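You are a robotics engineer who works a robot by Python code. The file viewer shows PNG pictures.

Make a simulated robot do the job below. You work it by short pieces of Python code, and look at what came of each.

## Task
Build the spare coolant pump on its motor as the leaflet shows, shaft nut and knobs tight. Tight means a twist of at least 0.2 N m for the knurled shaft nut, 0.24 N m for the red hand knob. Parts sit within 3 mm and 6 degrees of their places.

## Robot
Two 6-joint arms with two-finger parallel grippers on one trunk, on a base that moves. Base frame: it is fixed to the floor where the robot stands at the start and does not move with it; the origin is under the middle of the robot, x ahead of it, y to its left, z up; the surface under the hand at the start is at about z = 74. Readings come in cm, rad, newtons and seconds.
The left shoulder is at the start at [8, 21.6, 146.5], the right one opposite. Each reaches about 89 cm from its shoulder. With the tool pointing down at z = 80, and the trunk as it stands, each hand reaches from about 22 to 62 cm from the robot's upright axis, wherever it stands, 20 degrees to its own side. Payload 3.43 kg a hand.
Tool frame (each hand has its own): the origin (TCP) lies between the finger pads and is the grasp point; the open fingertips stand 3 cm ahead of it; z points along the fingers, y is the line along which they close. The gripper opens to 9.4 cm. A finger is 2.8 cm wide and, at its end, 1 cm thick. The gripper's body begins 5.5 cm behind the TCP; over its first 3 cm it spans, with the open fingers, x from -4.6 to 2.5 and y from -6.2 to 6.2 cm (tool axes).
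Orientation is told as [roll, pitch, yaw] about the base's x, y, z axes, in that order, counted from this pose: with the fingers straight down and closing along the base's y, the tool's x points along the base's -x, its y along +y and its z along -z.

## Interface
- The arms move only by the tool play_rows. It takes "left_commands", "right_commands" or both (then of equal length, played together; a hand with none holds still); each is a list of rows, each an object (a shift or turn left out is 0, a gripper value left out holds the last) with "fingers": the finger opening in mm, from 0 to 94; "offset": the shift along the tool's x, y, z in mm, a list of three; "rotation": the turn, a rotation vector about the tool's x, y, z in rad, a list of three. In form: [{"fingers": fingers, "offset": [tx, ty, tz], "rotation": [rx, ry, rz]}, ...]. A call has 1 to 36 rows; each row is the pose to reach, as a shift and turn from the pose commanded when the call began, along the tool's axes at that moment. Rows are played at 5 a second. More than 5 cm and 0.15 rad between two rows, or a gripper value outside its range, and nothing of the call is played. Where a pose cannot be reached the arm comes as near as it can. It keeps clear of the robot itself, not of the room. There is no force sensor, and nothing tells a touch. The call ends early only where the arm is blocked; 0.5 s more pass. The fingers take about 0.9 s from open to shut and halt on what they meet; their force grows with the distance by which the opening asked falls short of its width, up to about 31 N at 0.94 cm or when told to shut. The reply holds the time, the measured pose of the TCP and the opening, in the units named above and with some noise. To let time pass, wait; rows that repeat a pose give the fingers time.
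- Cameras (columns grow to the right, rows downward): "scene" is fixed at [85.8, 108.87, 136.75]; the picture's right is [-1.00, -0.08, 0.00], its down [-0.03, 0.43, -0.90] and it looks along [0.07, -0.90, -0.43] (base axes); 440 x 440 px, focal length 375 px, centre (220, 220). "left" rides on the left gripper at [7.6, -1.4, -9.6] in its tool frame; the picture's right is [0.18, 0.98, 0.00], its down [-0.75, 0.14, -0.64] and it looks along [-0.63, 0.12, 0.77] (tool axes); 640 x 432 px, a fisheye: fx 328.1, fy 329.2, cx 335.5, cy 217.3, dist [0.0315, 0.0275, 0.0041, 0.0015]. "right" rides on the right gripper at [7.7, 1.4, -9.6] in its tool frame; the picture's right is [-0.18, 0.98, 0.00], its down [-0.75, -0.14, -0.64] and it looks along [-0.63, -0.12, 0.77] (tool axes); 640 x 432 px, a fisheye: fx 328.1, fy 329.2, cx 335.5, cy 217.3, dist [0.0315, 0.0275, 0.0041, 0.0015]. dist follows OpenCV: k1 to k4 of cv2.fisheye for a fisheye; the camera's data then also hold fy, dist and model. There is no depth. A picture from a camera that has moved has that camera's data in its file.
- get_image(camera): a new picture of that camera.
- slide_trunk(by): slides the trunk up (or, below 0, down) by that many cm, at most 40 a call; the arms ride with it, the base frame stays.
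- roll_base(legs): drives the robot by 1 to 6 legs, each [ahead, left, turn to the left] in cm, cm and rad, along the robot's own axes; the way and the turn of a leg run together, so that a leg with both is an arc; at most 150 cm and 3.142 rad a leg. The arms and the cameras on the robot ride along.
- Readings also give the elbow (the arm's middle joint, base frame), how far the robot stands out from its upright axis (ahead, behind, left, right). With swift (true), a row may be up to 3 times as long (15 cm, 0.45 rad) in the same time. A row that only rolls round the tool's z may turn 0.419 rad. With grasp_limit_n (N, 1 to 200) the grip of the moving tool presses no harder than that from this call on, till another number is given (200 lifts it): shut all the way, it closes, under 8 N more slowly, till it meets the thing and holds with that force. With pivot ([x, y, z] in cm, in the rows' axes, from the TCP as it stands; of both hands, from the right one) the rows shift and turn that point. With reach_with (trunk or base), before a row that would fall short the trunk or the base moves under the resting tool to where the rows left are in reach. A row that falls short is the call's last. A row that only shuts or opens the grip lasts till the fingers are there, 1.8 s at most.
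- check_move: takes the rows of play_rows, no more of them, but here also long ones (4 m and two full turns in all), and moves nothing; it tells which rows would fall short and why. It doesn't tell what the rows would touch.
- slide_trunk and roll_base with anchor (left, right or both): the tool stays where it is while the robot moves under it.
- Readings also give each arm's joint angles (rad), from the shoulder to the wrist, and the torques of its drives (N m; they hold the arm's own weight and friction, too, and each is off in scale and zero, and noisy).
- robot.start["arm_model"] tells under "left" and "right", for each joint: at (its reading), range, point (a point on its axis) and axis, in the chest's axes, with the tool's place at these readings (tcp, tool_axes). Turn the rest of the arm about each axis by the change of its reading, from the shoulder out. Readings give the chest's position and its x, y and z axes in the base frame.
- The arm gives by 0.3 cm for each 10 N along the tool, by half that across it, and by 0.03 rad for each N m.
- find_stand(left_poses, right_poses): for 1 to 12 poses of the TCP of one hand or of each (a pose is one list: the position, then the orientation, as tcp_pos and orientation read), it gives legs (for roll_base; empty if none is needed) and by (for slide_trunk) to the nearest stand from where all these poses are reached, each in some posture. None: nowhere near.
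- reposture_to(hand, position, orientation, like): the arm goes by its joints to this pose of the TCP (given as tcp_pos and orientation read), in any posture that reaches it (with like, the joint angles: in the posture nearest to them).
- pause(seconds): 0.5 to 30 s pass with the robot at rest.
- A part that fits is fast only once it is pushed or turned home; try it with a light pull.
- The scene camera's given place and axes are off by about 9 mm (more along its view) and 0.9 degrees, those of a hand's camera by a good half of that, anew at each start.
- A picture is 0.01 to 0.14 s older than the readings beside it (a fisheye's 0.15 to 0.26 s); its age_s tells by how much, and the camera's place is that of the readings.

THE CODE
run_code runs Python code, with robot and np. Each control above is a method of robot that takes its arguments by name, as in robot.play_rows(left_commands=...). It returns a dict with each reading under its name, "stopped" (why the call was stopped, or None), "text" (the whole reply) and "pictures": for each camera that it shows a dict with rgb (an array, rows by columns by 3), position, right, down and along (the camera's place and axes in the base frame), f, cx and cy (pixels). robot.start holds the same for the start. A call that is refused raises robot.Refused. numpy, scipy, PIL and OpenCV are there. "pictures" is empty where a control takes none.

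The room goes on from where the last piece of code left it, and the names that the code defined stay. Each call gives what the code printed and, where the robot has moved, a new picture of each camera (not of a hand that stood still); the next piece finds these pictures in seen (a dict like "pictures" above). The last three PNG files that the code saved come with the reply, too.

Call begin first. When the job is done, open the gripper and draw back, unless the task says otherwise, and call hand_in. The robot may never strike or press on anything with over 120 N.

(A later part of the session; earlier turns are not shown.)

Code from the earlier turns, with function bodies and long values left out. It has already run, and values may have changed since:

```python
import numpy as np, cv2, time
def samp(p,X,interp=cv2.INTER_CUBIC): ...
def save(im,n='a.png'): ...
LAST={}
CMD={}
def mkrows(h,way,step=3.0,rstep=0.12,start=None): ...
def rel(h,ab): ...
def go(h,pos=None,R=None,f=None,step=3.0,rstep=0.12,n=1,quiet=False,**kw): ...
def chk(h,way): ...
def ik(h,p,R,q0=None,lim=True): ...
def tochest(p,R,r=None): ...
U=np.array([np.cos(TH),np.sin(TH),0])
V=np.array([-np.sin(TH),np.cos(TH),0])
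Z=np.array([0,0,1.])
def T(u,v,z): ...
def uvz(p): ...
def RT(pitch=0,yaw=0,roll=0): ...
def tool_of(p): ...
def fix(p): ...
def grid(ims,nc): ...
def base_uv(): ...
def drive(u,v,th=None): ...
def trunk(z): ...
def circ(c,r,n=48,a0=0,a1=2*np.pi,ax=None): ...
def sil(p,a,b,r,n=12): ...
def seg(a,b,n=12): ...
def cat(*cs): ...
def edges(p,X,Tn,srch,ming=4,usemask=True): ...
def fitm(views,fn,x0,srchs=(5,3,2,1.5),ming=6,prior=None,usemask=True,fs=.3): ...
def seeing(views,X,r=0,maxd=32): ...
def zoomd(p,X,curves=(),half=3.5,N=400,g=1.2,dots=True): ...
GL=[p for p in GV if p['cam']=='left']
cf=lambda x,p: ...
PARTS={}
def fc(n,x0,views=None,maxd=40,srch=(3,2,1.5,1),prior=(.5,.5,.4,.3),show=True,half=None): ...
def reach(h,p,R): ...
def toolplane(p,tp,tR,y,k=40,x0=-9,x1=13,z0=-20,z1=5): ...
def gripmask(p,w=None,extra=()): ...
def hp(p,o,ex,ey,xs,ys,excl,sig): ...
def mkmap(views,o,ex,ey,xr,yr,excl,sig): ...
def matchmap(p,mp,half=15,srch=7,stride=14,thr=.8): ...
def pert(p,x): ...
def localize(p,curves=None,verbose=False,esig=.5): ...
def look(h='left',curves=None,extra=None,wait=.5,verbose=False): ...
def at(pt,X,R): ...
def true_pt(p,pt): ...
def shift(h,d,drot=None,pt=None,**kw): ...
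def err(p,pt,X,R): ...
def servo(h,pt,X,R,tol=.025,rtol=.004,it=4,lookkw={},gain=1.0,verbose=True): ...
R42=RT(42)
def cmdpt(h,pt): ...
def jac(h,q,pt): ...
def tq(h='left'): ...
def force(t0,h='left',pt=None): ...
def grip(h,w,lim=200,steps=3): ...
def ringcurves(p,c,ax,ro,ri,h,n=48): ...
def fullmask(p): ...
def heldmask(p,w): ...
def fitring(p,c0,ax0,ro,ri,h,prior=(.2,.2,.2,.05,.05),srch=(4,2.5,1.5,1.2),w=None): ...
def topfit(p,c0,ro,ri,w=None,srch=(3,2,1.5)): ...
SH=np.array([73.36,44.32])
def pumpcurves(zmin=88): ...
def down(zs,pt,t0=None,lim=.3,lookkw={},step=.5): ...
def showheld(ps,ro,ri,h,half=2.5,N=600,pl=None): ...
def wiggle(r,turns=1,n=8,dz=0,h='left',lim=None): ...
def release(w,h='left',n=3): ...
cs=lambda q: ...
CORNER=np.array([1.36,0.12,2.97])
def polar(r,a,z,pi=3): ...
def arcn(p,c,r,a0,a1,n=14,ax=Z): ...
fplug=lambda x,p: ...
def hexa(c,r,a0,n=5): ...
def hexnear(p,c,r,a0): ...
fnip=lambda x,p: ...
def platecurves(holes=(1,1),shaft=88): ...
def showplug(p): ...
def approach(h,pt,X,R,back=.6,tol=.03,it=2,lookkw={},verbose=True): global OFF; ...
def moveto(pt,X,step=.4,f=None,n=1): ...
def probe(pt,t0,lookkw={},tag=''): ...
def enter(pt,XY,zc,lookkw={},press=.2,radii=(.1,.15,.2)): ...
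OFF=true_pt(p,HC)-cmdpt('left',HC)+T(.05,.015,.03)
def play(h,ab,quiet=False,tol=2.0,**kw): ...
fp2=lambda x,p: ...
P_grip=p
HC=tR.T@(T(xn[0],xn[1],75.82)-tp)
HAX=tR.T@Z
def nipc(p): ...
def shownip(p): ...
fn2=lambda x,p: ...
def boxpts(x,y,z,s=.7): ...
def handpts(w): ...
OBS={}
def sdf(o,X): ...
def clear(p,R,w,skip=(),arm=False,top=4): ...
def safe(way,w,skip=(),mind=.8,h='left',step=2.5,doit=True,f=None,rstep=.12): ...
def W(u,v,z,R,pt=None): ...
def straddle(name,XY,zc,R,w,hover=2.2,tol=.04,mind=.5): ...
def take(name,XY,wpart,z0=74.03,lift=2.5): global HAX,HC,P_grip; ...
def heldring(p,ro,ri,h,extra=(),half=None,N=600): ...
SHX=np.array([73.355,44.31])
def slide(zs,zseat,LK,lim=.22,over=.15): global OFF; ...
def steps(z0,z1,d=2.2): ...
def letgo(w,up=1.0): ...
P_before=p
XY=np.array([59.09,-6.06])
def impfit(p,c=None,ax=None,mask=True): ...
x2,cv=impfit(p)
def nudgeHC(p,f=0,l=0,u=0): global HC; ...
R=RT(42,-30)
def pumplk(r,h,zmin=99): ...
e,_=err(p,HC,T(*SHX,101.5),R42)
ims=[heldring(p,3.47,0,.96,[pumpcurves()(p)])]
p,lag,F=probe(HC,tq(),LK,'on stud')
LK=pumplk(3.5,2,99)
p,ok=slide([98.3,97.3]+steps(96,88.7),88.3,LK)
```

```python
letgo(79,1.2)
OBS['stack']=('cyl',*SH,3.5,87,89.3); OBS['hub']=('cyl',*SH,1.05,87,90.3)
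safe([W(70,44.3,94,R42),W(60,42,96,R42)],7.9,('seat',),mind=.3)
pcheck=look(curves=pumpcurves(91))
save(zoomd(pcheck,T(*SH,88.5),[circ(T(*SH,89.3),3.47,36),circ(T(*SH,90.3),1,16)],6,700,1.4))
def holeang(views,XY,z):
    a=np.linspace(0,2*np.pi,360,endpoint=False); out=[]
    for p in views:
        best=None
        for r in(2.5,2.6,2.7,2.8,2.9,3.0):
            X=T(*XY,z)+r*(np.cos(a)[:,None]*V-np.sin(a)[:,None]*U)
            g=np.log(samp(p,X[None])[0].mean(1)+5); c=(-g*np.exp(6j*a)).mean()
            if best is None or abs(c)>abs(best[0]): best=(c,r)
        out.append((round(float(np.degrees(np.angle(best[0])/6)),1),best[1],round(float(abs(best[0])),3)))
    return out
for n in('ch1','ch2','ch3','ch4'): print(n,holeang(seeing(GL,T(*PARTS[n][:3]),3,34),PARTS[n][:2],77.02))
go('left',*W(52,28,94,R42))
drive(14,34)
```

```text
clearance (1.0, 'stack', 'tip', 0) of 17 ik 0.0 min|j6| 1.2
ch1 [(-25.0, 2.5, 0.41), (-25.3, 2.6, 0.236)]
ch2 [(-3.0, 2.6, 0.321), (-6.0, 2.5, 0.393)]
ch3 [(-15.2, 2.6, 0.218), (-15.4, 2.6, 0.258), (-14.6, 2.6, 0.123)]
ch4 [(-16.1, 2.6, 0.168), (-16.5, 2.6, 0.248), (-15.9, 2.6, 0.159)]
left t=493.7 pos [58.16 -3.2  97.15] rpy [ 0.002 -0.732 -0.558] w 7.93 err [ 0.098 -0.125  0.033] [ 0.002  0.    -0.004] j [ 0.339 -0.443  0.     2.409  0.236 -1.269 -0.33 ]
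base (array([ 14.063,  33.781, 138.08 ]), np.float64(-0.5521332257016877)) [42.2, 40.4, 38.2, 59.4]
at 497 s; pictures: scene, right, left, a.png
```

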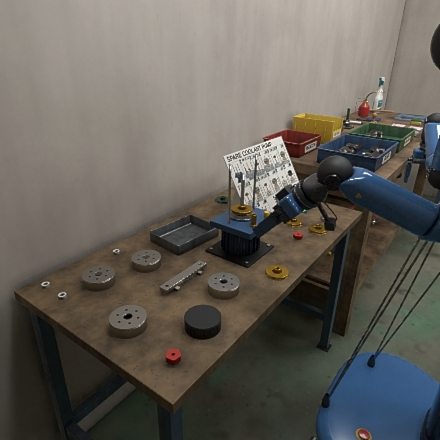

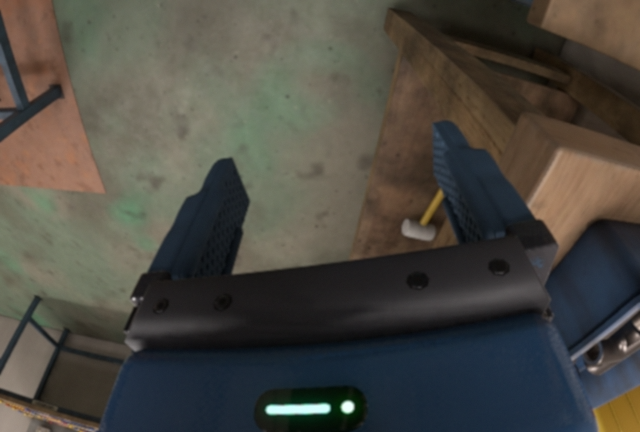

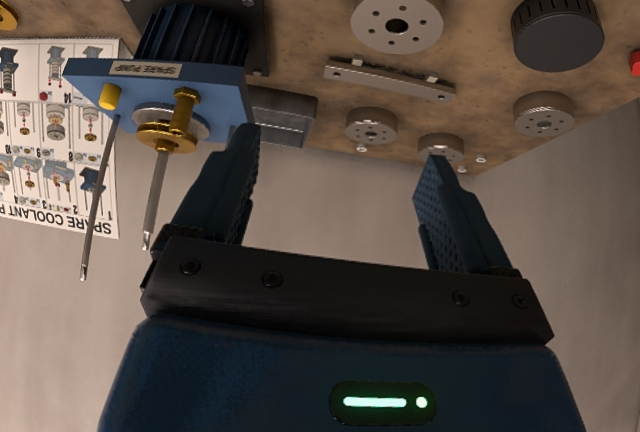

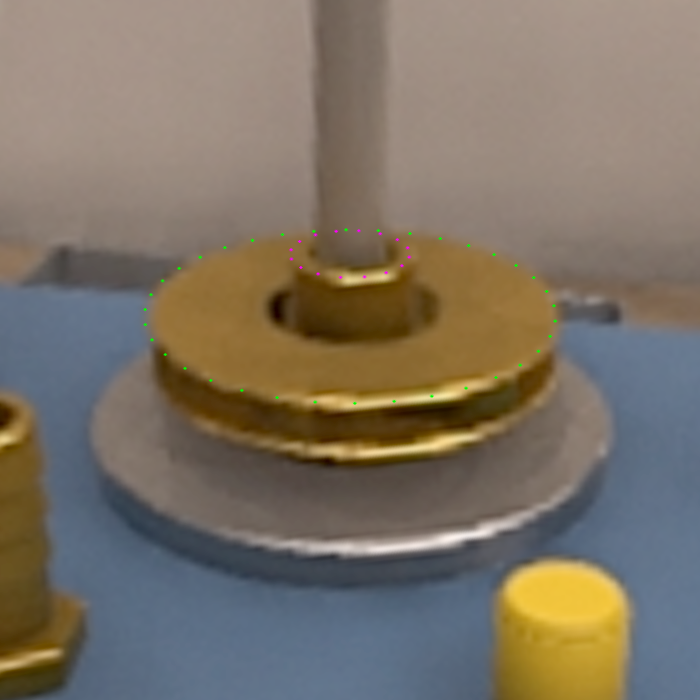

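```python
R=RT(42,-25); XY=np.array([64.37,66.365])
safe([W(60,66,84,R),W(*XY,78.0,R)],9.4,('ch1',),f=94)
p=look(verbose=True)
def chfit(p,c,ax=Z,h=2.98,prior=(.2,.2,.2,.05,.05),hole=True,w=None):
    tR=tool_of(p)[1]; fw=np.cross(tR[:,1],Z); fw/=np.linalg.norm(fw); lf=np.cross(Z,fw)
    def mk(x): a=ax+fw*x[3]+lf*x[4]; a/=np.linalg.norm(a); return c+fw*x[0]+lf*x[1]+Z*x[2],a
    def fn(x,q):
        cc,a=mk(x); cs=[arcn(q,cc+a*h,4.47,1.5,2*np.pi-1.5,40,a),sil(q,cc+a*.3,cc+a*(h-.3),4.5,10),arcn(q,cc,4.48,-1.2,1.2,30,a)]
        if hole: cs.append(arcn(q,cc+a*h,1.11,-np.pi,np.pi,24,a))
        return cat(*cs)
    q=dict(p); q['mask']=heldmask(p,(w or LAST['left_gripper_width'])+.2)
    x,e,k=fitm([q],fn,np.zeros(5),(4,2.5,1.5,1.2),prior=prior,ming=4); print('  fit fwd,left,up,tiltf,tiltl',x,round(e,2),k)
    return x,fn(x,p)
x,cv=chfit(p,T(*XY,74.03),prior=(.2,.2,.003,.001,.001))
p=approach('left',CORNER,T(*XY,77.5),R,tol=.04)
save(zoomd(p,T(*XY,76),[chfit(p,T(*XY,74.03),prior=(.2,.2,.003,.001,.001))[1]],6.5,900,1.4))
```

```text
clearance (6.5, 'cap', 'finger', 20) of 21 ik 0.0 min|j6| 1.14
STOPPED None ["left hand out of reach, approached as far as the arm can: row 1 (row 1: the arm would meet the robot's body; short by 1.3 cm and 0.052 rad)"]
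left t=497.8 pos [78.06 24.52 96.56] rpy [ 0.001 -0.732 -0.583] w 9.39 err [-10.937   1.106  15.443] [0.001 0.    0.407] j [ 0.368 -0.431  0.     2.377  0.274 -1.265 -0.387]
Traceback (most recent call last):
  File "code77", line 3, in <module>
    safe([W(60,66,84,R),W(*XY,78.0,R)],9.4,('ch1',),f=94)
    ~~~~^^^^^^^^^^^^^^^^^^^^^^^^^^^^^^^^^^^^^^^^^^^^^^^^^
RuntimeError: stopped
at 498 s; pictures: scene, left
```

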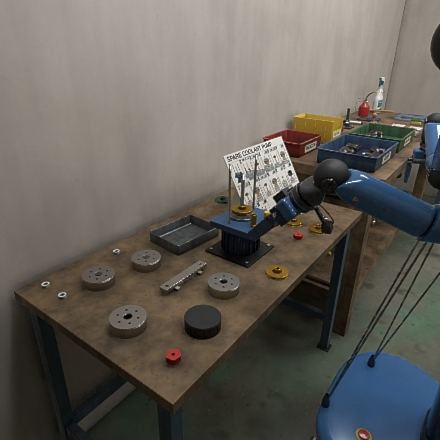

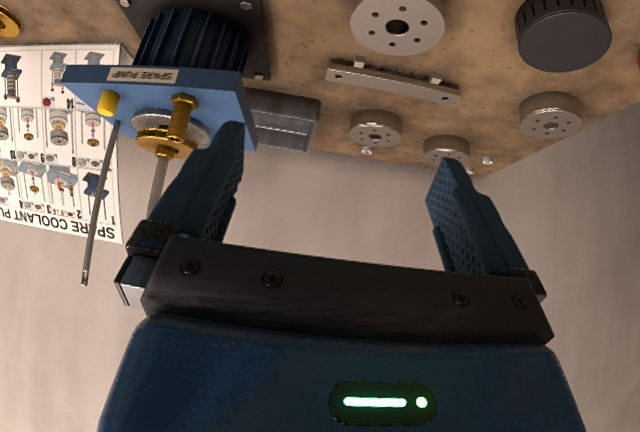

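```python
lib14=r'''
def safe(way,w,skip=(),mind=.8,h='left',step=2.5,doit=True,f=None,rstep=.12):
    ab=mkrows(h,way,step=1.0,rstep=.1); worst=min((clear(p,R,w,skip,top=1)[0]+(i,) for i,(p,R,_) in enumerate(ab)))
    q=LAST[h+'_joint angles']; emax=0; j6=9
    for p,R,_ in ab[::4]+ab[-1:]:
        q,e=ik(h,*tochest(p,R),q); emax=max(emax,e); j6=min(j6,abs(q[5]))
    st=4
    while len(mkrows(h,way,step=st,rstep=st/25))>36: st*=1.3
    txt=robot.check_move(**{h+'_commands':rel(h,mkrows(h,way,step=st,rstep=st/25))})['text']
    print('  clearance',worst,'of',len(ab),'ik',round(emax,2),'min|j6|',round(j6,2),txt[:300])
    ok=worst[0]>=mind and emax<.05 and 'every row' in txt
    if not doit: return ok
    assert ok,'unsafe'
    rows=mkrows(h,way,step=step,rstep=rstep)
    if f is not None: rows=[(a,b,f) for a,b,_ in rows]
    play(h,rows,quiet=True)
'''
open('lib14.py','w').write(lib14); exec(lib14)
drive(13,46)
R=RT(42,-25); XY=np.array([64.37,66.365])
safe([W(61,68,85,R),W(*XY,78.0,R)],9.4,('ch1',),f=94)
p=look(verbose=True)
def chfit(p,c,ax=Z,h=2.98,prior=(.2,.2,.2,.05,.05),hole=True,w=None):
    tR=tool_of(p)[1]; fw=np.cross(tR[:,1],Z); fw/=np.linalg.norm(fw); lf=np.cross(Z,fw)
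    def mk(x): a=ax+fw*x[3]+lf*x[4]; a/=np.linalg.norm(a); return c+fw*x[0]+lf*x[1]+Z*x[2],a
    def fn(x,q):
        cc,a=mk(x); cs=[arcn(q,cc+a*h,4.47,1.5,2*np.pi-1.5,40,a),sil(q,cc+a*.3,cc+a*(h-.3),4.5,10),arcn(q,cc,4.48,-1.2,1.2,30,a)]
        if hole: cs.append(arcn(q,cc+a*h,1.11,-np.pi,np.pi,24,a))
        return cat(*cs)
    q=dict(p); q['mask']=heldmask(p,(w or LAST['left_gripper_width'])+.2)
    x,e,k=fitm([q],fn,np.zeros(5),(4,2.5,1.5,1.2),prior=prior,ming=4); print('  fit fwd,left,up,tiltf,tiltl',x,round(e,2),k)
    return x,fn(x,p)
x,cv=chfit(p,T(*XY,74.03),prior=(.2,.2,.003,.001,.001))
p=approach('left',CORNER,T(*XY,77.5),R,tol=.04)
save(zoomd(p,T(*XY,76),[chfit(p,T(*XY,74.03),prior=(.2,.2,.003,.001,.001))[1]],6.5,900,1.4))
```

```text
base (array([ 12.803,  46.083, 138.07 ]), np.float64(-0.5532993299891444)) [42.7, 40.7, 34.5, 59.4]
  clearance (6.5, 'cap', 'finger', 20) of 21 ik 0.0 min|j6| 0.94 every row is in reach
loc (58, 0, 0) d [-0.012  0.056 -0.032] [0.459 0.363 0.643] sd [0.014 0.014 0.014] res 0.15810806249534437
  fit fwd,left,up,tiltf,tiltl [ 0.034 -0.008  0.002 -0.002  0.   ] 0.17 107
  appr [ 0.056  0.027 -0.564] [-0.039 -1.407  1.881] (61, 0, 0)
  appr [ 0.024  0.037 -0.03 ] [-0.118 -1.066  1.368] (56, 0, 0)
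  fit fwd,left,up,tiltf,tiltl [ 0.038  0.003 -0.001  0.001 -0.   ] 0.2 108
at 505 s; pictures: scene, right, left, a.png
```

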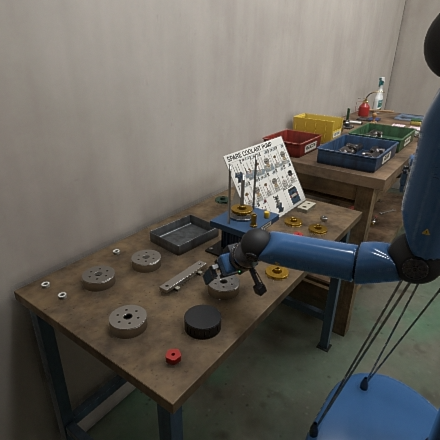

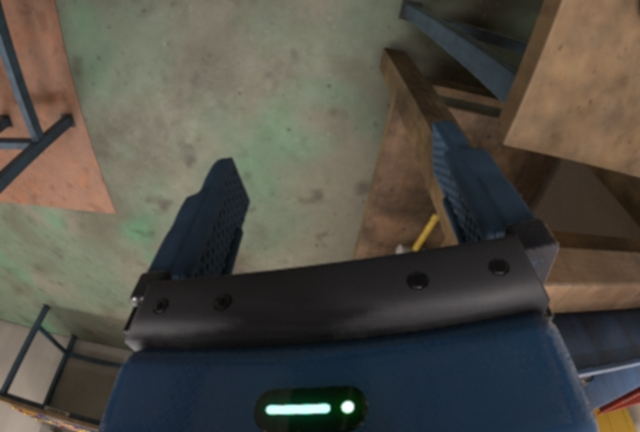

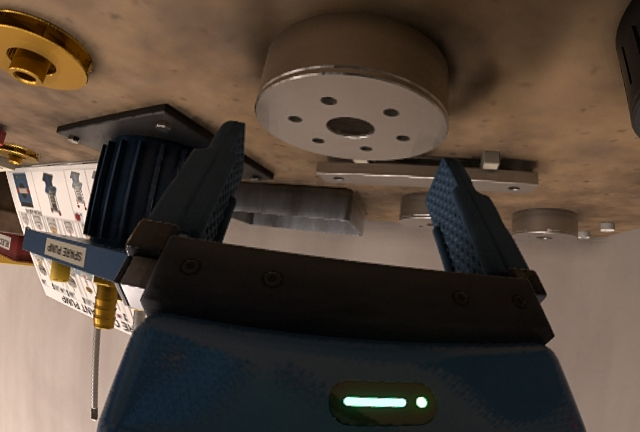

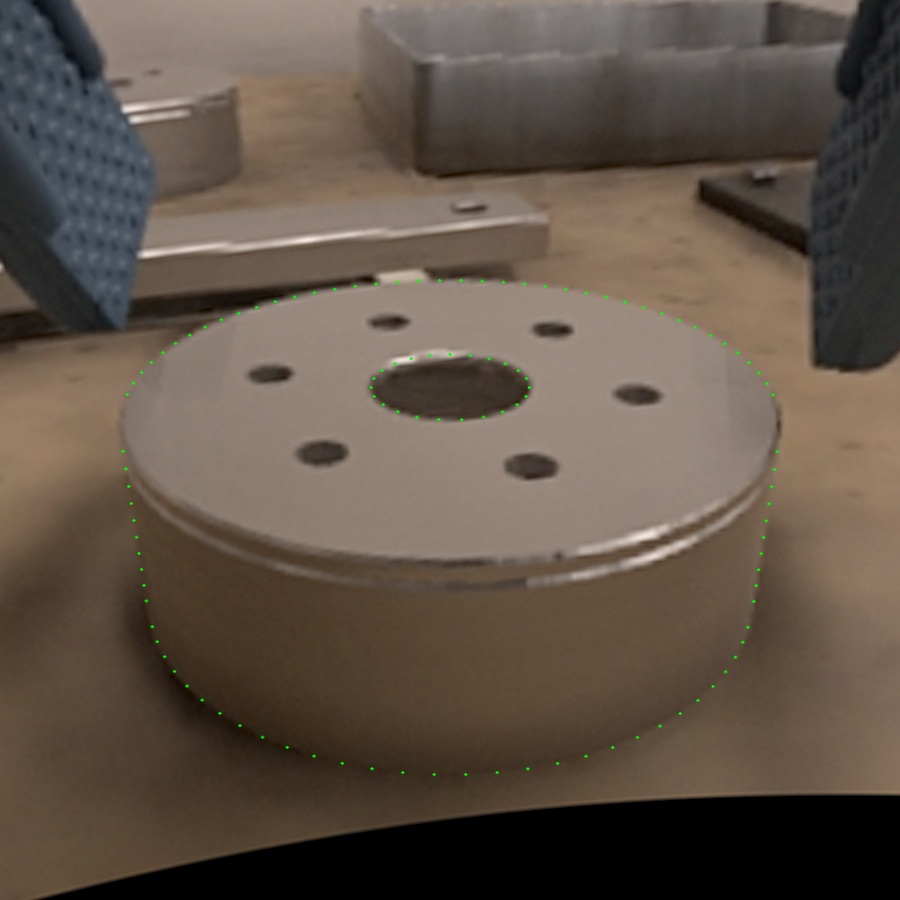

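```python
def chdown(XY,zs=(76.7,75.8,74.7)):
    t0=tq()
    for z in zs:
        moveto(CORNER,T(*XY,z),step=.3); p,lag,F=probe(CORNER,t0,{},'z %.1f'%z)
        assert lag[2]<.2 and F[2]<5,'contact'
    return p
def chtake(name,XY,h=2.98,hole=True):
    global HC,HAX,P_grip
    x0,_=chfit(P_before,T(*XY,74.03),h=h,hole=hole,prior=(.2,.2,.003,.001,.001))
    q,Q=CMD['left']; play('left',[(q,Q,f) for f in(90,86,82,0,0)],quiet=True); print('width',LAST['left_gripper_width'])
    p=look(); P_grip=p; tp,tR=tool_of(p); t0=tq()
    HC=tR.T@(T(*XY,74.03)-tp); print('  held at',HC); HAX=tR.T@Z
    x1,_=chfit(p,T(*XY,74.03),h=h,hole=hole)
    shift('left',Z*2.5,step=.5); OBS.pop(name,None); p=look(); print('  load',force(t0,pt=HC))
    x2,cv=chfit(p,true_pt(p,HC),tool_of(p)[1]@HAX,h=h,hole=hole)
    return p,x0,x1,x2,cv
P_before=chdown(XY)
p,x0,x1,x2,cv=chtake('ch1',XY)
save(zoomd(p,true_pt(p,HC)+Z*1.5,[cv],6.5,800,1.4))
```

```text
z 76.7 true [64.341 66.305 76.699] lag [-0.029 -0.06  -0.001] F [ 0.4  0.2 -0.3] w 9.39 (46, 0, 0)
z 75.8 true [64.359 66.323 75.827] lag [-0.011 -0.042  0.027] F [0.1 0.3 0.2] w 9.39 (50, 0, 0)
z 74.7 true [64.352 66.252 74.66 ] lag [-0.018 -0.113 -0.04 ] F [-1.1  0.8  1.4] w 9.39 (42, 0, 0)
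  fit fwd,left,up,tiltf,tiltl [ 0.029 -0.017  0.012  0.001  0.001] 0.22 95
width 8.81
  held at [1.748 0.151 3.406]
  fit fwd,left,up,tiltf,tiltl [ 0.069 -0.05   0.018 -0.003  0.001] 0.22 82
  load [-0.024 -0.117 -1.467]
  fit fwd,left,up,tiltf,tiltl [ 0.077 -0.038  0.024 -0.002  0.001] 0.18 93
at 514 s; pictures: scene, left, a.png
```

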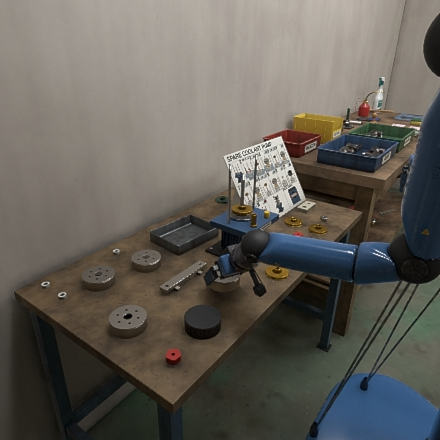

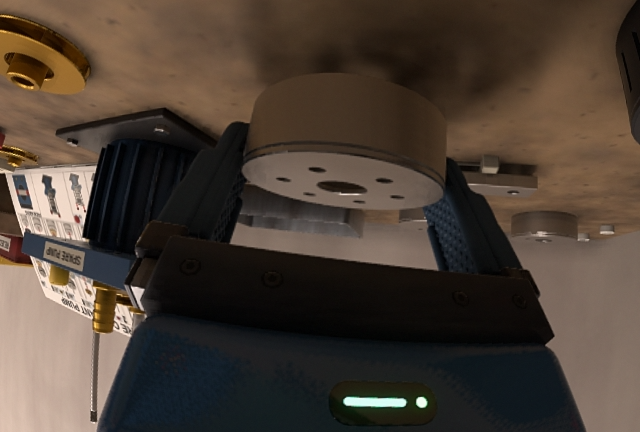

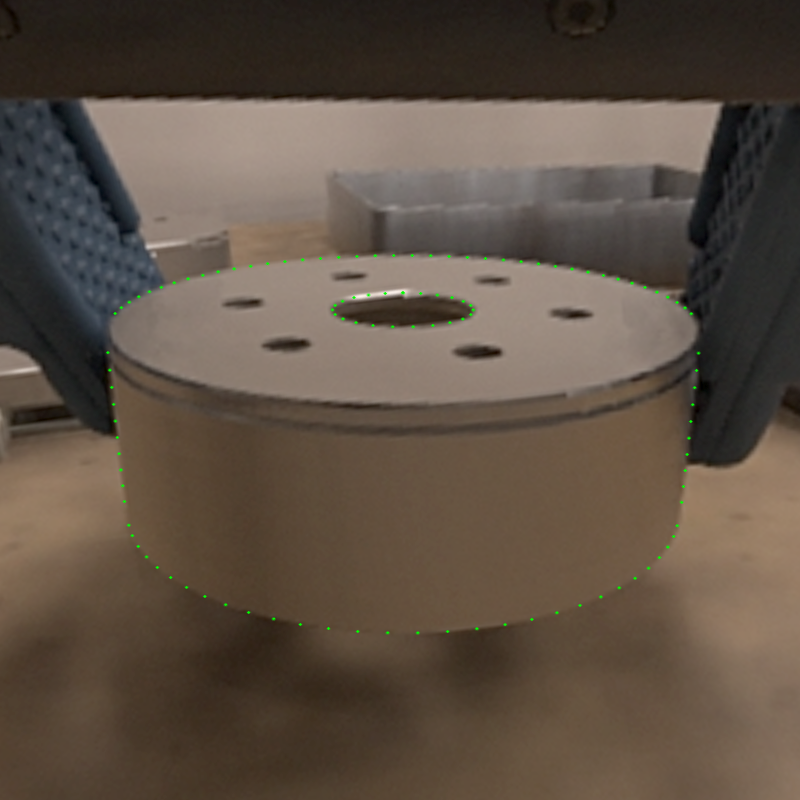

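```python
_hp0=handpts
HELD=None
def handpts(w):
    P=_hp0(w)
    if HELD is not None:
        r,h=HELD; a=np.linspace(0,2*np.pi,40); e1=np.cross(HAX,[0,1,0]); e1/=np.linalg.norm(e1); e2=np.cross(HAX,e1)
        P['held']=np.vstack([HC+HAX*z+rr*(np.cos(a)[:,None]*e1+np.sin(a)[:,None]*e2) for z,rr in[(0,r),(h/2,r),(h,r),(0,r*.75),(0,r*.5),(0,r*.25),(0,0)]])
    return P
def overshaft(r,h,w,z=101.9,zstack=91):
    global OFF,HELD
    LK=pumplk(r,h,zstack)
    p=look(**LK); OFF=true_pt(p,HC)-cmdpt('left',HC); print('  off',uvz(OFF),uvz(err(p,HC,T(*SHX,z),R42)[1])*1000)
    moveto(HC,T(68.5,SHX[1],z),step=1.5); p=look(**LK); c=uvz(true_pt(p,HC)); print('  at',c); OFF=true_pt(p,HC)-cmdpt('left',HC)
    assert abs(c[1]-SHX[1])<.25 and c[2]>101.4
    moveto(HC,T(*SHX,z),step=1.0); HELD=None
    return approach('left',HC,T(*SHX,z-.3),R42,lookkw=LK,tol=.04,back=.4)
nudgeHC(p,x2[0]-x0[0],x2[1],0.02); print(HC)
HELD=(4.5,3.0)
R=RT(42,-25)
safe([W(60,66,86,R,HC),W(59,58,97,RT(42,-10),HC),W(63,SHX[1],102,R42,HC)],9.0)
p=overshaft(4.5,3.0,9.0)
x,cv=chfit(p,true_pt(p,HC),tool_of(p)[1]@HAX)
save(zoomd(p,true_pt(p,HC)+Z*1.5,[cv,pumpcurves()(p)],8,900,1.4))
```

```text
[1.698 0.113 3.424]
  clearance (3.4, 'table', 'held', 0) of 41 ik 0.0 min|j6| 0.94 every row is in reach
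  off [-0.121  0.016  0.016] [-1.858 -3.329  3.78 ]
  at [ 68.529  44.278 101.902]
  appr [-0.05   0.109 -0.406] [-2.418 -4.701  4.335] (15, 146, 80)
  appr [ 0.011 -0.047  0.007] [-2.305 -4.702  4.593] (15, 165, 79)
  appr [-0.05  -0.032  0.008] [-2.254 -3.729  4.494] (16, 165, 81)
  fit fwd,left,up,tiltf,tiltl [ 0.049  0.001 -0.015 -0.001  0.001] 0.17 95
at 527 s; pictures: scene, left, a.png
```

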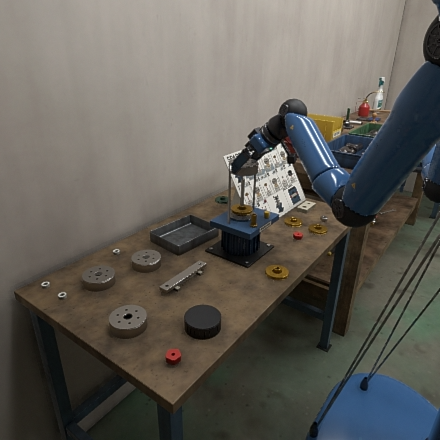

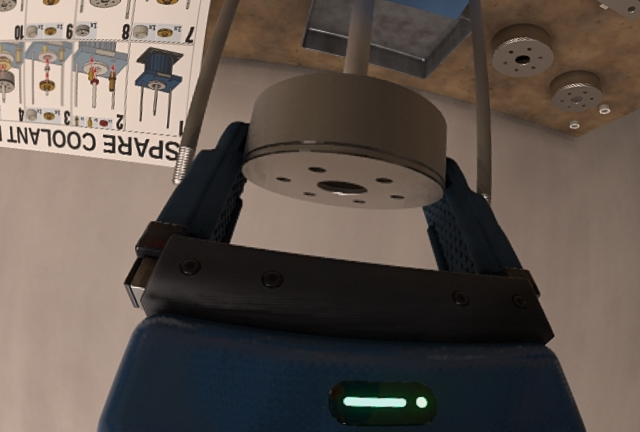

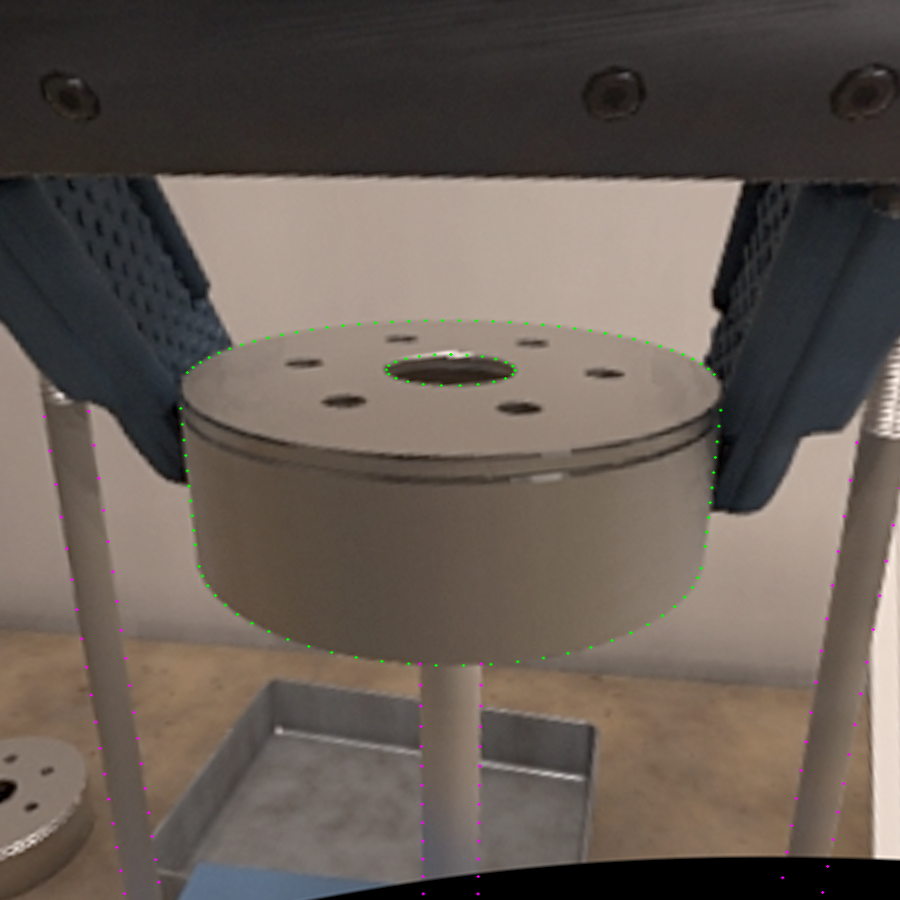

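```python
def lower(zs,zseat,LK,XY=None,lim=.22,over=.15):
    global OFF
    t0=tq(); XY=SHX if XY is None else XY
    for z in zs:
        moveto(HC,T(*XY,z),step=.5); p,lag,F=probe(HC,t0,LK,'z %.2f'%z)
        if lag[2]>lim or F[2]>5: print('HELD UP'); return p,False
        OFF=OFF+T(*lag)*.6; t0=tq()
    moveto(HC,T(*XY,zseat-over),step=.2); p,lag,F=probe(HC,t0,LK,'seat')
    return p,True
LK=pumplk(4.5,3,99)
p,ok=lower([100,98.5,97,95.5,93.5,91.5,90,89,88.2,87.8],87.3,LK)
x,cv=chfit(p,true_pt(p,HC),tool_of(p)[1]@HAX)
save(zoomd(p,true_pt(p,HC)+Z*1.5,[cv,pumpcurves()(p)],7,900,1.4))
```

```text
z 100.00 true [73.292 44.268 99.984] lag [-0.063 -0.042 -0.016] F [ 1.  -0.1 -1. ] w 8.81 (21, 167, 63)
z 98.50 true [73.337 44.342 98.494] lag [-0.018  0.032 -0.006] F [-0.3 -0.2  0.3] w 8.81 (25, 180, 63)
z 97.00 true [73.36  44.316 96.989] lag [ 0.005  0.006 -0.011] F [ 0.2  0.1 -0.1] w 8.81 (26, 183, 60)
z 95.50 true [73.383 44.341 95.465] lag [ 0.028  0.031 -0.035] F [ 0.1 -0.2 -0.1] w 8.81 (24, 179, 56)
z 93.50 true [73.304 44.256 93.484] lag [-0.051 -0.054 -0.016] F [0.2 0.  0. ] w 8.81 (18, 185, 47)
z 91.50 true [73.359 44.344 91.517] lag [0.004 0.034 0.017] F [ 0.3  0.2 -0.4] w 8.81 (13, 180, 35)
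z 90.00 true [73.351 44.265 90.042] lag [-0.004 -0.045  0.042] F [ 0.2 -0.5 -0.3] w 8.81 (6, 177, 27)
z 89.00 true [73.35  44.32  88.954] lag [-0.005  0.01  -0.046] F [-0.3 -0.   0.1] w 8.81 (3, 181, 20)
z 88.20 true [73.418 44.376 88.185] lag [ 0.063  0.066 -0.015] F [ 0.8  0.1 -0.8] w 8.81 (0, 169, 16)
z 87.80 true [73.339 44.356 87.788] lag [-0.016  0.046 -0.012] F [-0.2 -0.1  0.2] w 8.81 (0, 170, 12)
seat true [73.312 44.241 87.351] lag [-0.043 -0.069  0.201] F [1.1 0.1 6.7] w 8.81 (0, 167, 11)
  fit fwd,left,up,tiltf,tiltl [-0.147  0.023  0.025 -0.002  0.002] 0.18 85
at 543 s; pictures: scene, left, a.png
```

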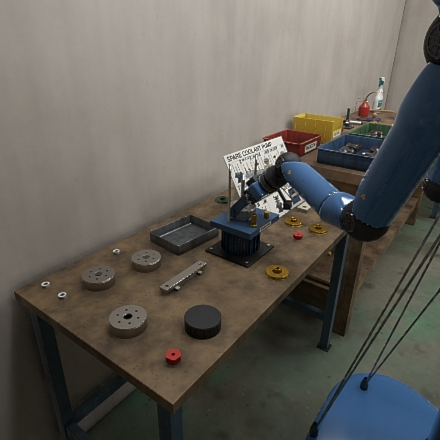

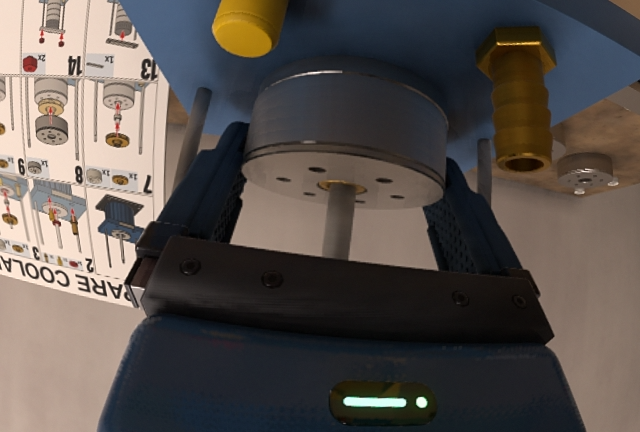

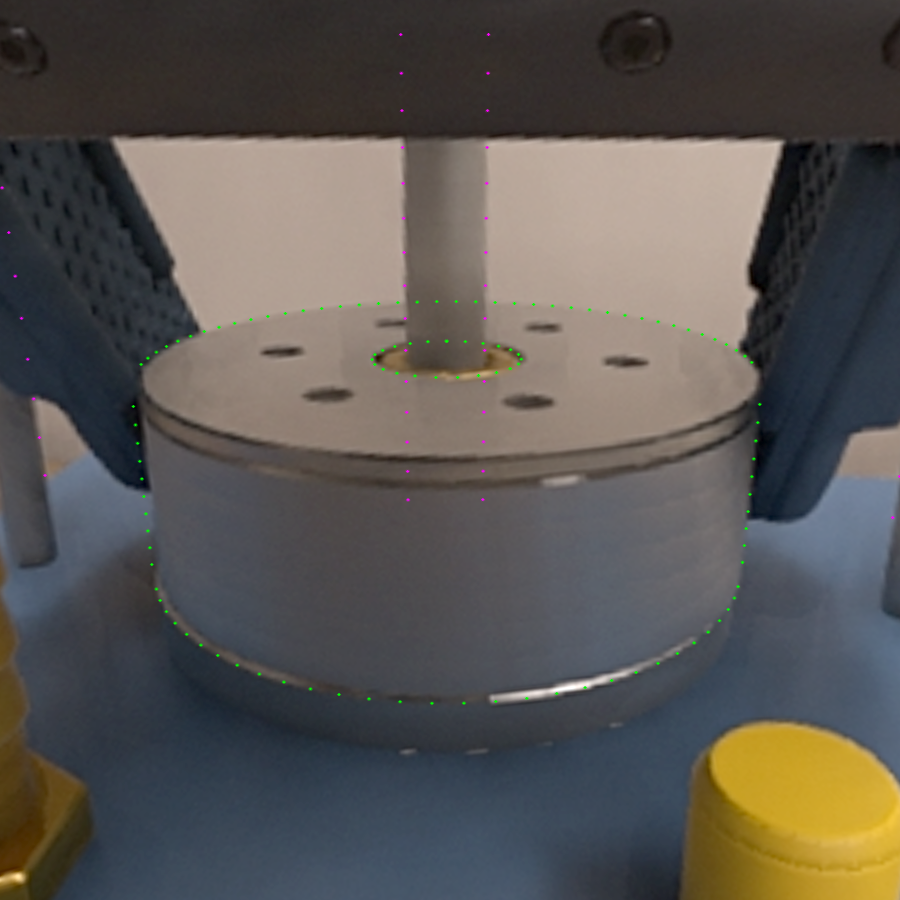

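```python
def chfree(ztop):
    global HELD
    HELD=None
    shift('left',Z*.18); q,Q=CMD['left']; play('left',[(q,Q,f) for f in(90,92,94,94,94)],quiet=True)
    shift('left',T(-1.6,0,2.2),step=.4); shift('left',T(-3,0,3),step=1)
    OBS['stack']=('cyl',*SH,4.5,87,ztop); OBS.pop('hub',None)
    safe([W(62,44.3,ztop+7,R42)],9.4,mind=.3)
    p=look(curves=pumpcurves(ztop+.8))
    x,cv=chfit(p,T(*SH,ztop-3),prior=(.2,.2,.2,.02,.02))
    return zoomd(p,T(*SH,ztop-1.5),[cv],7,700,1.4)
save(chfree(90.3))
c,_=base_uv(); sh=np.array([c[0]+8,c[1]-21.6])
way=[polar(36,-85,91.5),polar(36,-98,91.5)]
r=chk('right',way)
if 'every row' in r['text']:
    play('right',mkrows('right',way)); print(LAST['stands out'])
```

```text
clearance (3.0, 'nip', 'tip', 0) of 8 ik 0.0 min|j6| 1.36 every row is in reach
  fit fwd,left,up,tiltf,tiltl [-0.163 -0.102  0.079 -0.005  0.006] 0.23 105
every row is in reach
right t=552.1 pos [  7.64 -17.77  91.57] rpy [ 0.003 -0.056 -2.27 ] w 9.38 err [-0.034  0.137  0.07 ] [-0.005  0.    -0.006] j [ 1.714  0.023  0.     1.986  0.003 -1.955  0.002]
[51.1, 40.7, 33.6, 61.6]
at 552 s; pictures: scene, right, left, a.png
```

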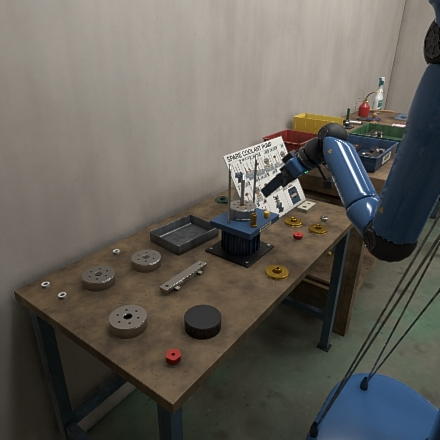

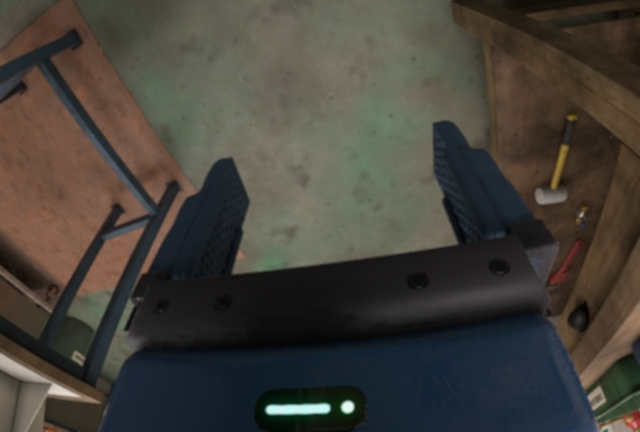

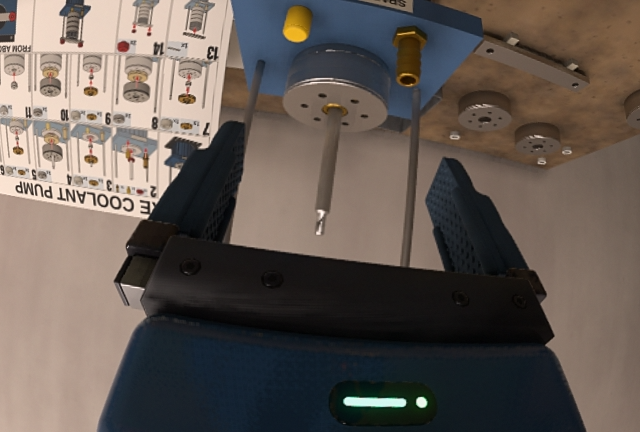

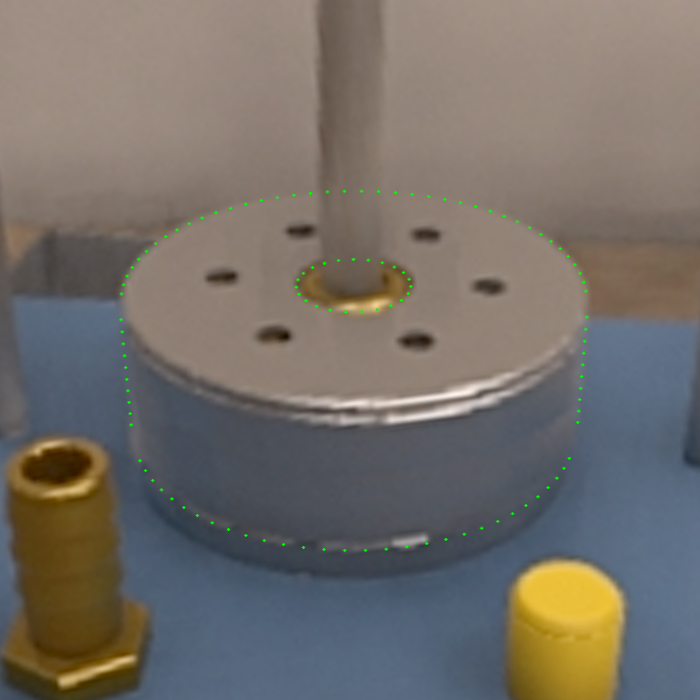

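```python
safe([W(62,52,104,R42),W(68,68,108,R42)],9.4,f=32)
drive(24,57)
trunk(119)
for n in('sp2','sp3','sp4'):
    for ya in(0,10,-10):
        R=RT(42,ya); X=at(CORNER,T(*PARTS[n][:2],74.12),R); print(n,ya,clear(X,R,3.2,(n,),top=3)); reach('left',X,R)
```

```text
clearance (6.8, 'rodL', 'tip', 18) of 29 ik 0.0 min|j6| 1.55 every row is in reach
base (array([ 23.82 ,  56.984, 138.11 ]), np.float64(-0.549886185976903)) [56.9, 35.0, 35.3, 61.9]
base (array([ 23.878,  56.985, 119.   ]), np.float64(-0.549886185976903))
sp2 0 [(2.9, 'ch4', 'finger'), (3.0, 'ch2', 'cam'), (3.8, 'table', 'cam')]
left [ 0.32   0.527  0.     1.25   0.243 -1.083 -0.359] 0.0
sp2 10 [(2.5, 'ch4', 'finger'), (3.2, 'ch2', 'cam'), (3.8, 'table', 'cam')]
left [ 0.273  0.511  0.     1.277  0.078 -1.059 -0.113] 0.0
sp2 -10 [(3.1, 'ch2', 'cam'), (3.1, 'ch4', 'finger'), (3.8, 'table', 'cam')]
left [ 0.363  0.561  0.     1.192  0.391 -1.128 -0.595] 0.0
sp3 0 [(1.2, 'wall', 'tip'), (2.9, 'ch4', 'body'), (3.8, 'table', 'cam')]
left [ 0.276  0.845  0.     0.675  0.254 -0.824 -0.385] 0.0
sp3 10 [(0.8, 'wall', 'tip'), (1.5, 'ch4', 'cam'), (3.8, 'table', 'cam')]
left [ 0.235  0.821  0.     0.722  0.058 -0.812 -0.087] 0.0
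sp3 -10 [(0.8, 'wall', 'tip'), (3.1, 'ch4', 'body'), (3.8, 'table', 'cam')]
left [ 0.315  0.912  0.     0.544  0.441 -0.836 -0.686] 0.0
sp4 0 [(0.8, 'ch3', 'cam'), (2.3, 'wall', 'tip'), (3.8, 'table', 'cam')]
left [-0.131  0.698  0.     0.951 -0.107 -0.924  0.16 ] 0.0
sp4 10 [(0.8, 'ch3', 'cam'), (1.9, 'wall', 'tip'), (3.5, 'tray', 'body')]
left [-0.173  0.724  0.     0.904 -0.283 -0.945  0.43 ] 0.0
sp4 -10 [(0.8, 'ch3', 'cam'), (1.9, 'wall', 'tip'), (3.8, 'table', 'cam')]
left [-0.087  0.695  0.     0.956  0.076 -0.922 -0.114] 0.0
at 561 s; pictures: scene, right, left
```

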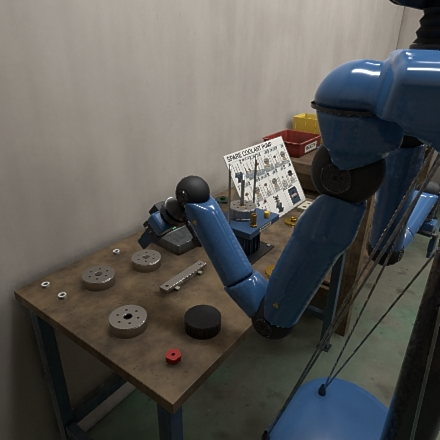

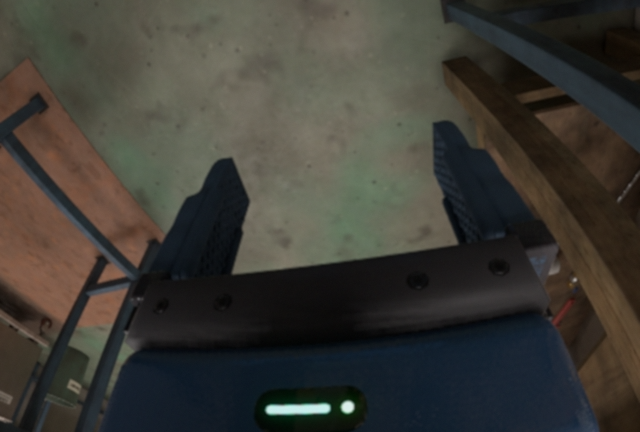

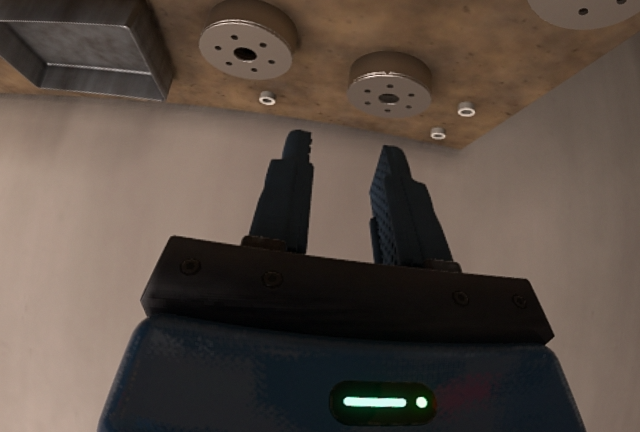

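```python
def spfit(p,XY):
    x,e,k=fitm([p],lambda x,p:circ(T(x[0],x[1],74.99),x[2]),[*XY,1.045],(3,2,1.5),prior=(.3,.3,.05)); print('  spacer at',x,e,k); return x
R=RT(42,0); XY=PARTS['sp2'][:2].copy()
safe([W(90,90,86,R),W(*XY,82,R)],3.2,('sp2',),f=32)
pa=look(verbose=True); print('elbow',uvz(np.array(LAST['left_elbow'])))
for n in('sp3','sp4'): spfit(pa,PARTS[n][:2])
safe([W(*XY,76.3,R)],3.2,('sp2',))
p=look(verbose=True); spfit(p,XY)
p=straddle('sp2',XY,74.12,R,3.2); P_before=p; spfit(p,XY)
save(zoomd(p,T(*XY,74.5),[ringcurves(p,T(*XY,75.02),Z,1.05,.63,1.0)],2.5,700,1.4))
```

```text
clearance (6.1, 'ch4', 'tip', 24) of 26 ik 0.0 min|j6| 1.3 every row is in reach
loc (43, 0, 0) d [0.026 0.098 0.088] [ 0.862 -1.987 -0.327] sd [0.028 0.018 0.025] res 0.08004652498881626
elbow [53.456 85.983 90.61 ]
  spacer at [105.223  95.554   1.048] 0.1520849857977258 51
  spacer at [104.091  71.293   1.046] 0.164540456755588 51
  clearance (3.1, 'ch4', 'finger', 5) of 6 ik 0.0 min|j6| 1.14 every row is in reach
loc (2, 0, 0) d [ 0.064 -0.093  0.056] [-0.45  -0.273 -0.316] sd [0.039 0.028 0.033] res 0.03963023504793739
  spacer at [96.988 95.607  1.044] 0.2705166167956764 51
  hover err [-0.044  0.198  0.258] (2, 0, 0)
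  appr [-0.055 -0.078  0.026] [ 0.92  -0.615  1.473] (10, 0, 0)
  appr [ 0.004 -0.103  0.066] [ 2.733  1.736 -0.375] (8, 0, 0)
  appr [ 0.033  0.041 -0.09 ] [0.716 0.069 0.262] (9, 0, 0)
  spacer at [97.204 95.634  1.009] 0.22294275089744384 46
at 573 s; pictures: scene, left, a.png
```

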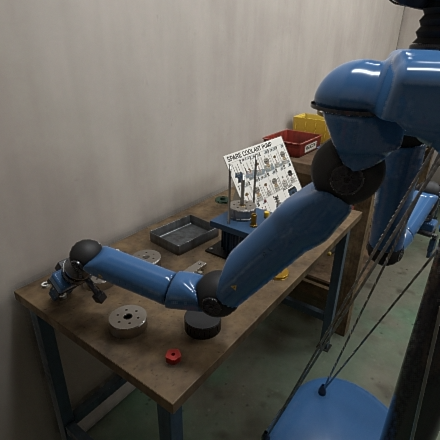

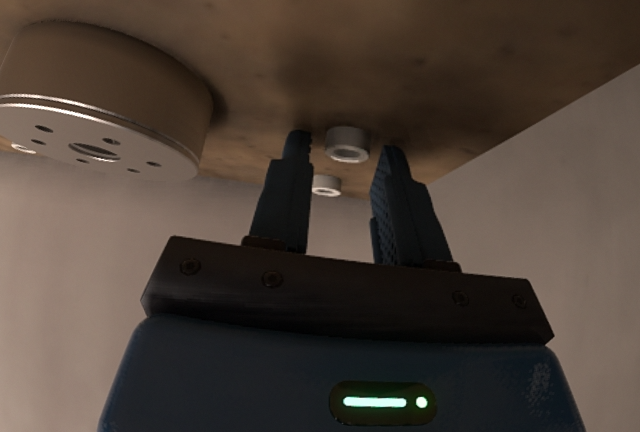

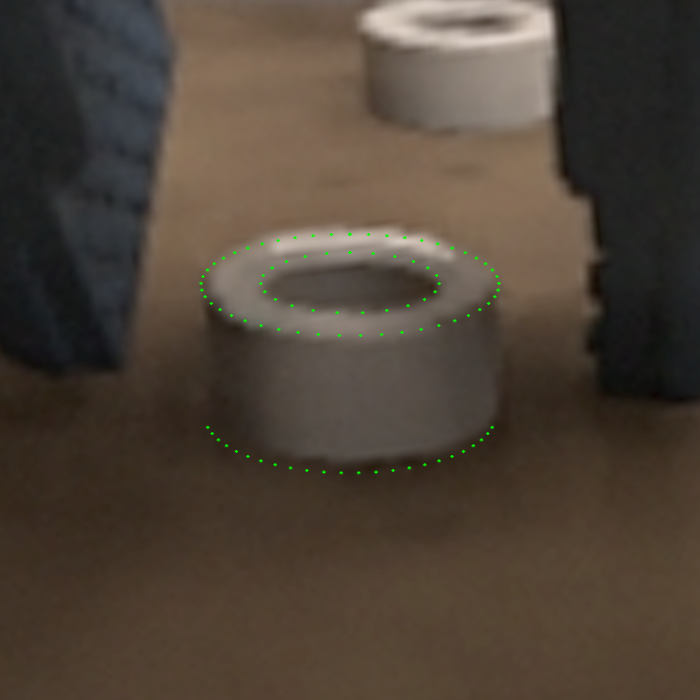

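```python
p=take('sp2',XY,21,lift=2.5)
ims=[heldring(p,1.05,.63,1.0)]
def backtopump(w,v=30):
    R=CMD['left'][1]; c=uvz(cmdpt('left',HC))
    safe([W(c[0]-2,c[1]-1,84,R,HC),W(82,80,88,R42,HC)],w)
    trunk(138)
    safe([W(72,72,103,R42,HC)],w)
    drive(13,v)
backtopump(2.1)
print(uvz(cmdpt('left',HC)))
```

```text
width 1.95
  held at [1.494 0.169 3.116]
  clearance (4.2, 'ch4', 'tip', 0) of 29 ik 0.0 min|j6| 1.19 every row is in reach
base (array([ 23.932,  57.03 , 137.95 ]), np.float64(-0.549886185976903))
  clearance (15.8, 'rodL', 'body', 13) of 14 ik 0.0 min|j6| 1.64 every row is in reach
base (array([ 13.011,  29.983, 137.99 ]), np.float64(-0.5543803783671563)) [50.3, 40.4, 37.5, 61.8]
[ 61.315  44.837 102.934]
at 588 s; pictures: scene, right, left
```

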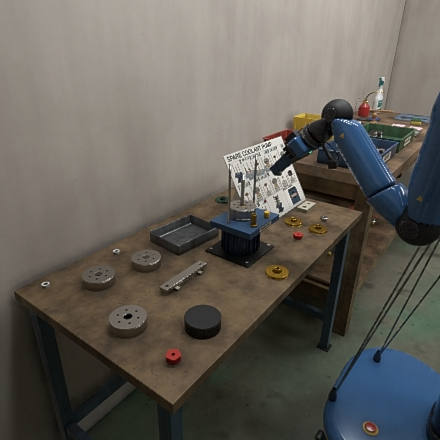

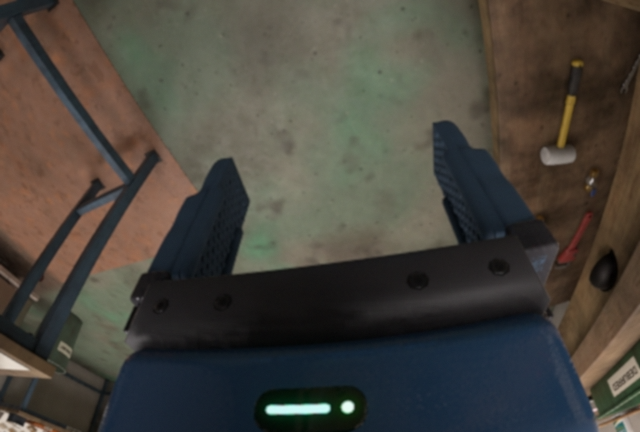

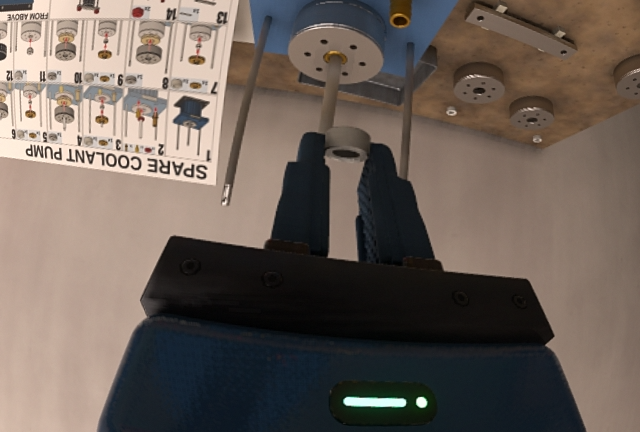

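```python
_drive0=drive
def drive(u,v,th=None):
    c,h=base_uv(); d=T(u-c[0],v-c[1],0); q,Q=CMD['left']
    worst=min(clear(q+d*t,Q,LAST['left_gripper_width'],top=1)[0] for t in np.linspace(0,1,30)); print('  drive clearance',worst)
    assert worst[0]>2.5
    _drive0(u,v,th)
safe([W(66,44.3,103,R42,HC),W(*SH,102.6,R42,HC)],2.1)
LK=dict(curves=pumpcurves(91))
p=look(**LK); e,_=err(p,HC,T(*SHX,101.6),R42); shift('left',e,step=.5)
p=approach('left',HC,T(*SHX,101.5),R42,lookkw=LK,tol=.03,it=1)
save(np.hstack([ims[0],heldring(p,1.05,.63,1.0,[pumpcurves()(p)],half=3)]))
```

```text
clearance (1.8, 'shaft', 'tip', 12) of 13 ik 0.0 min|j6| 1.55 every row is in reach
  appr [-0.019  0.036 -0.11 ] [ 1.271 -2.777  6.302] (16, 165, 90)
  appr [0.008 0.024 0.04 ] [ 1.2   -2.625  6.274] (16, 165, 89)
at 593 s; pictures: scene, left, a.png
```

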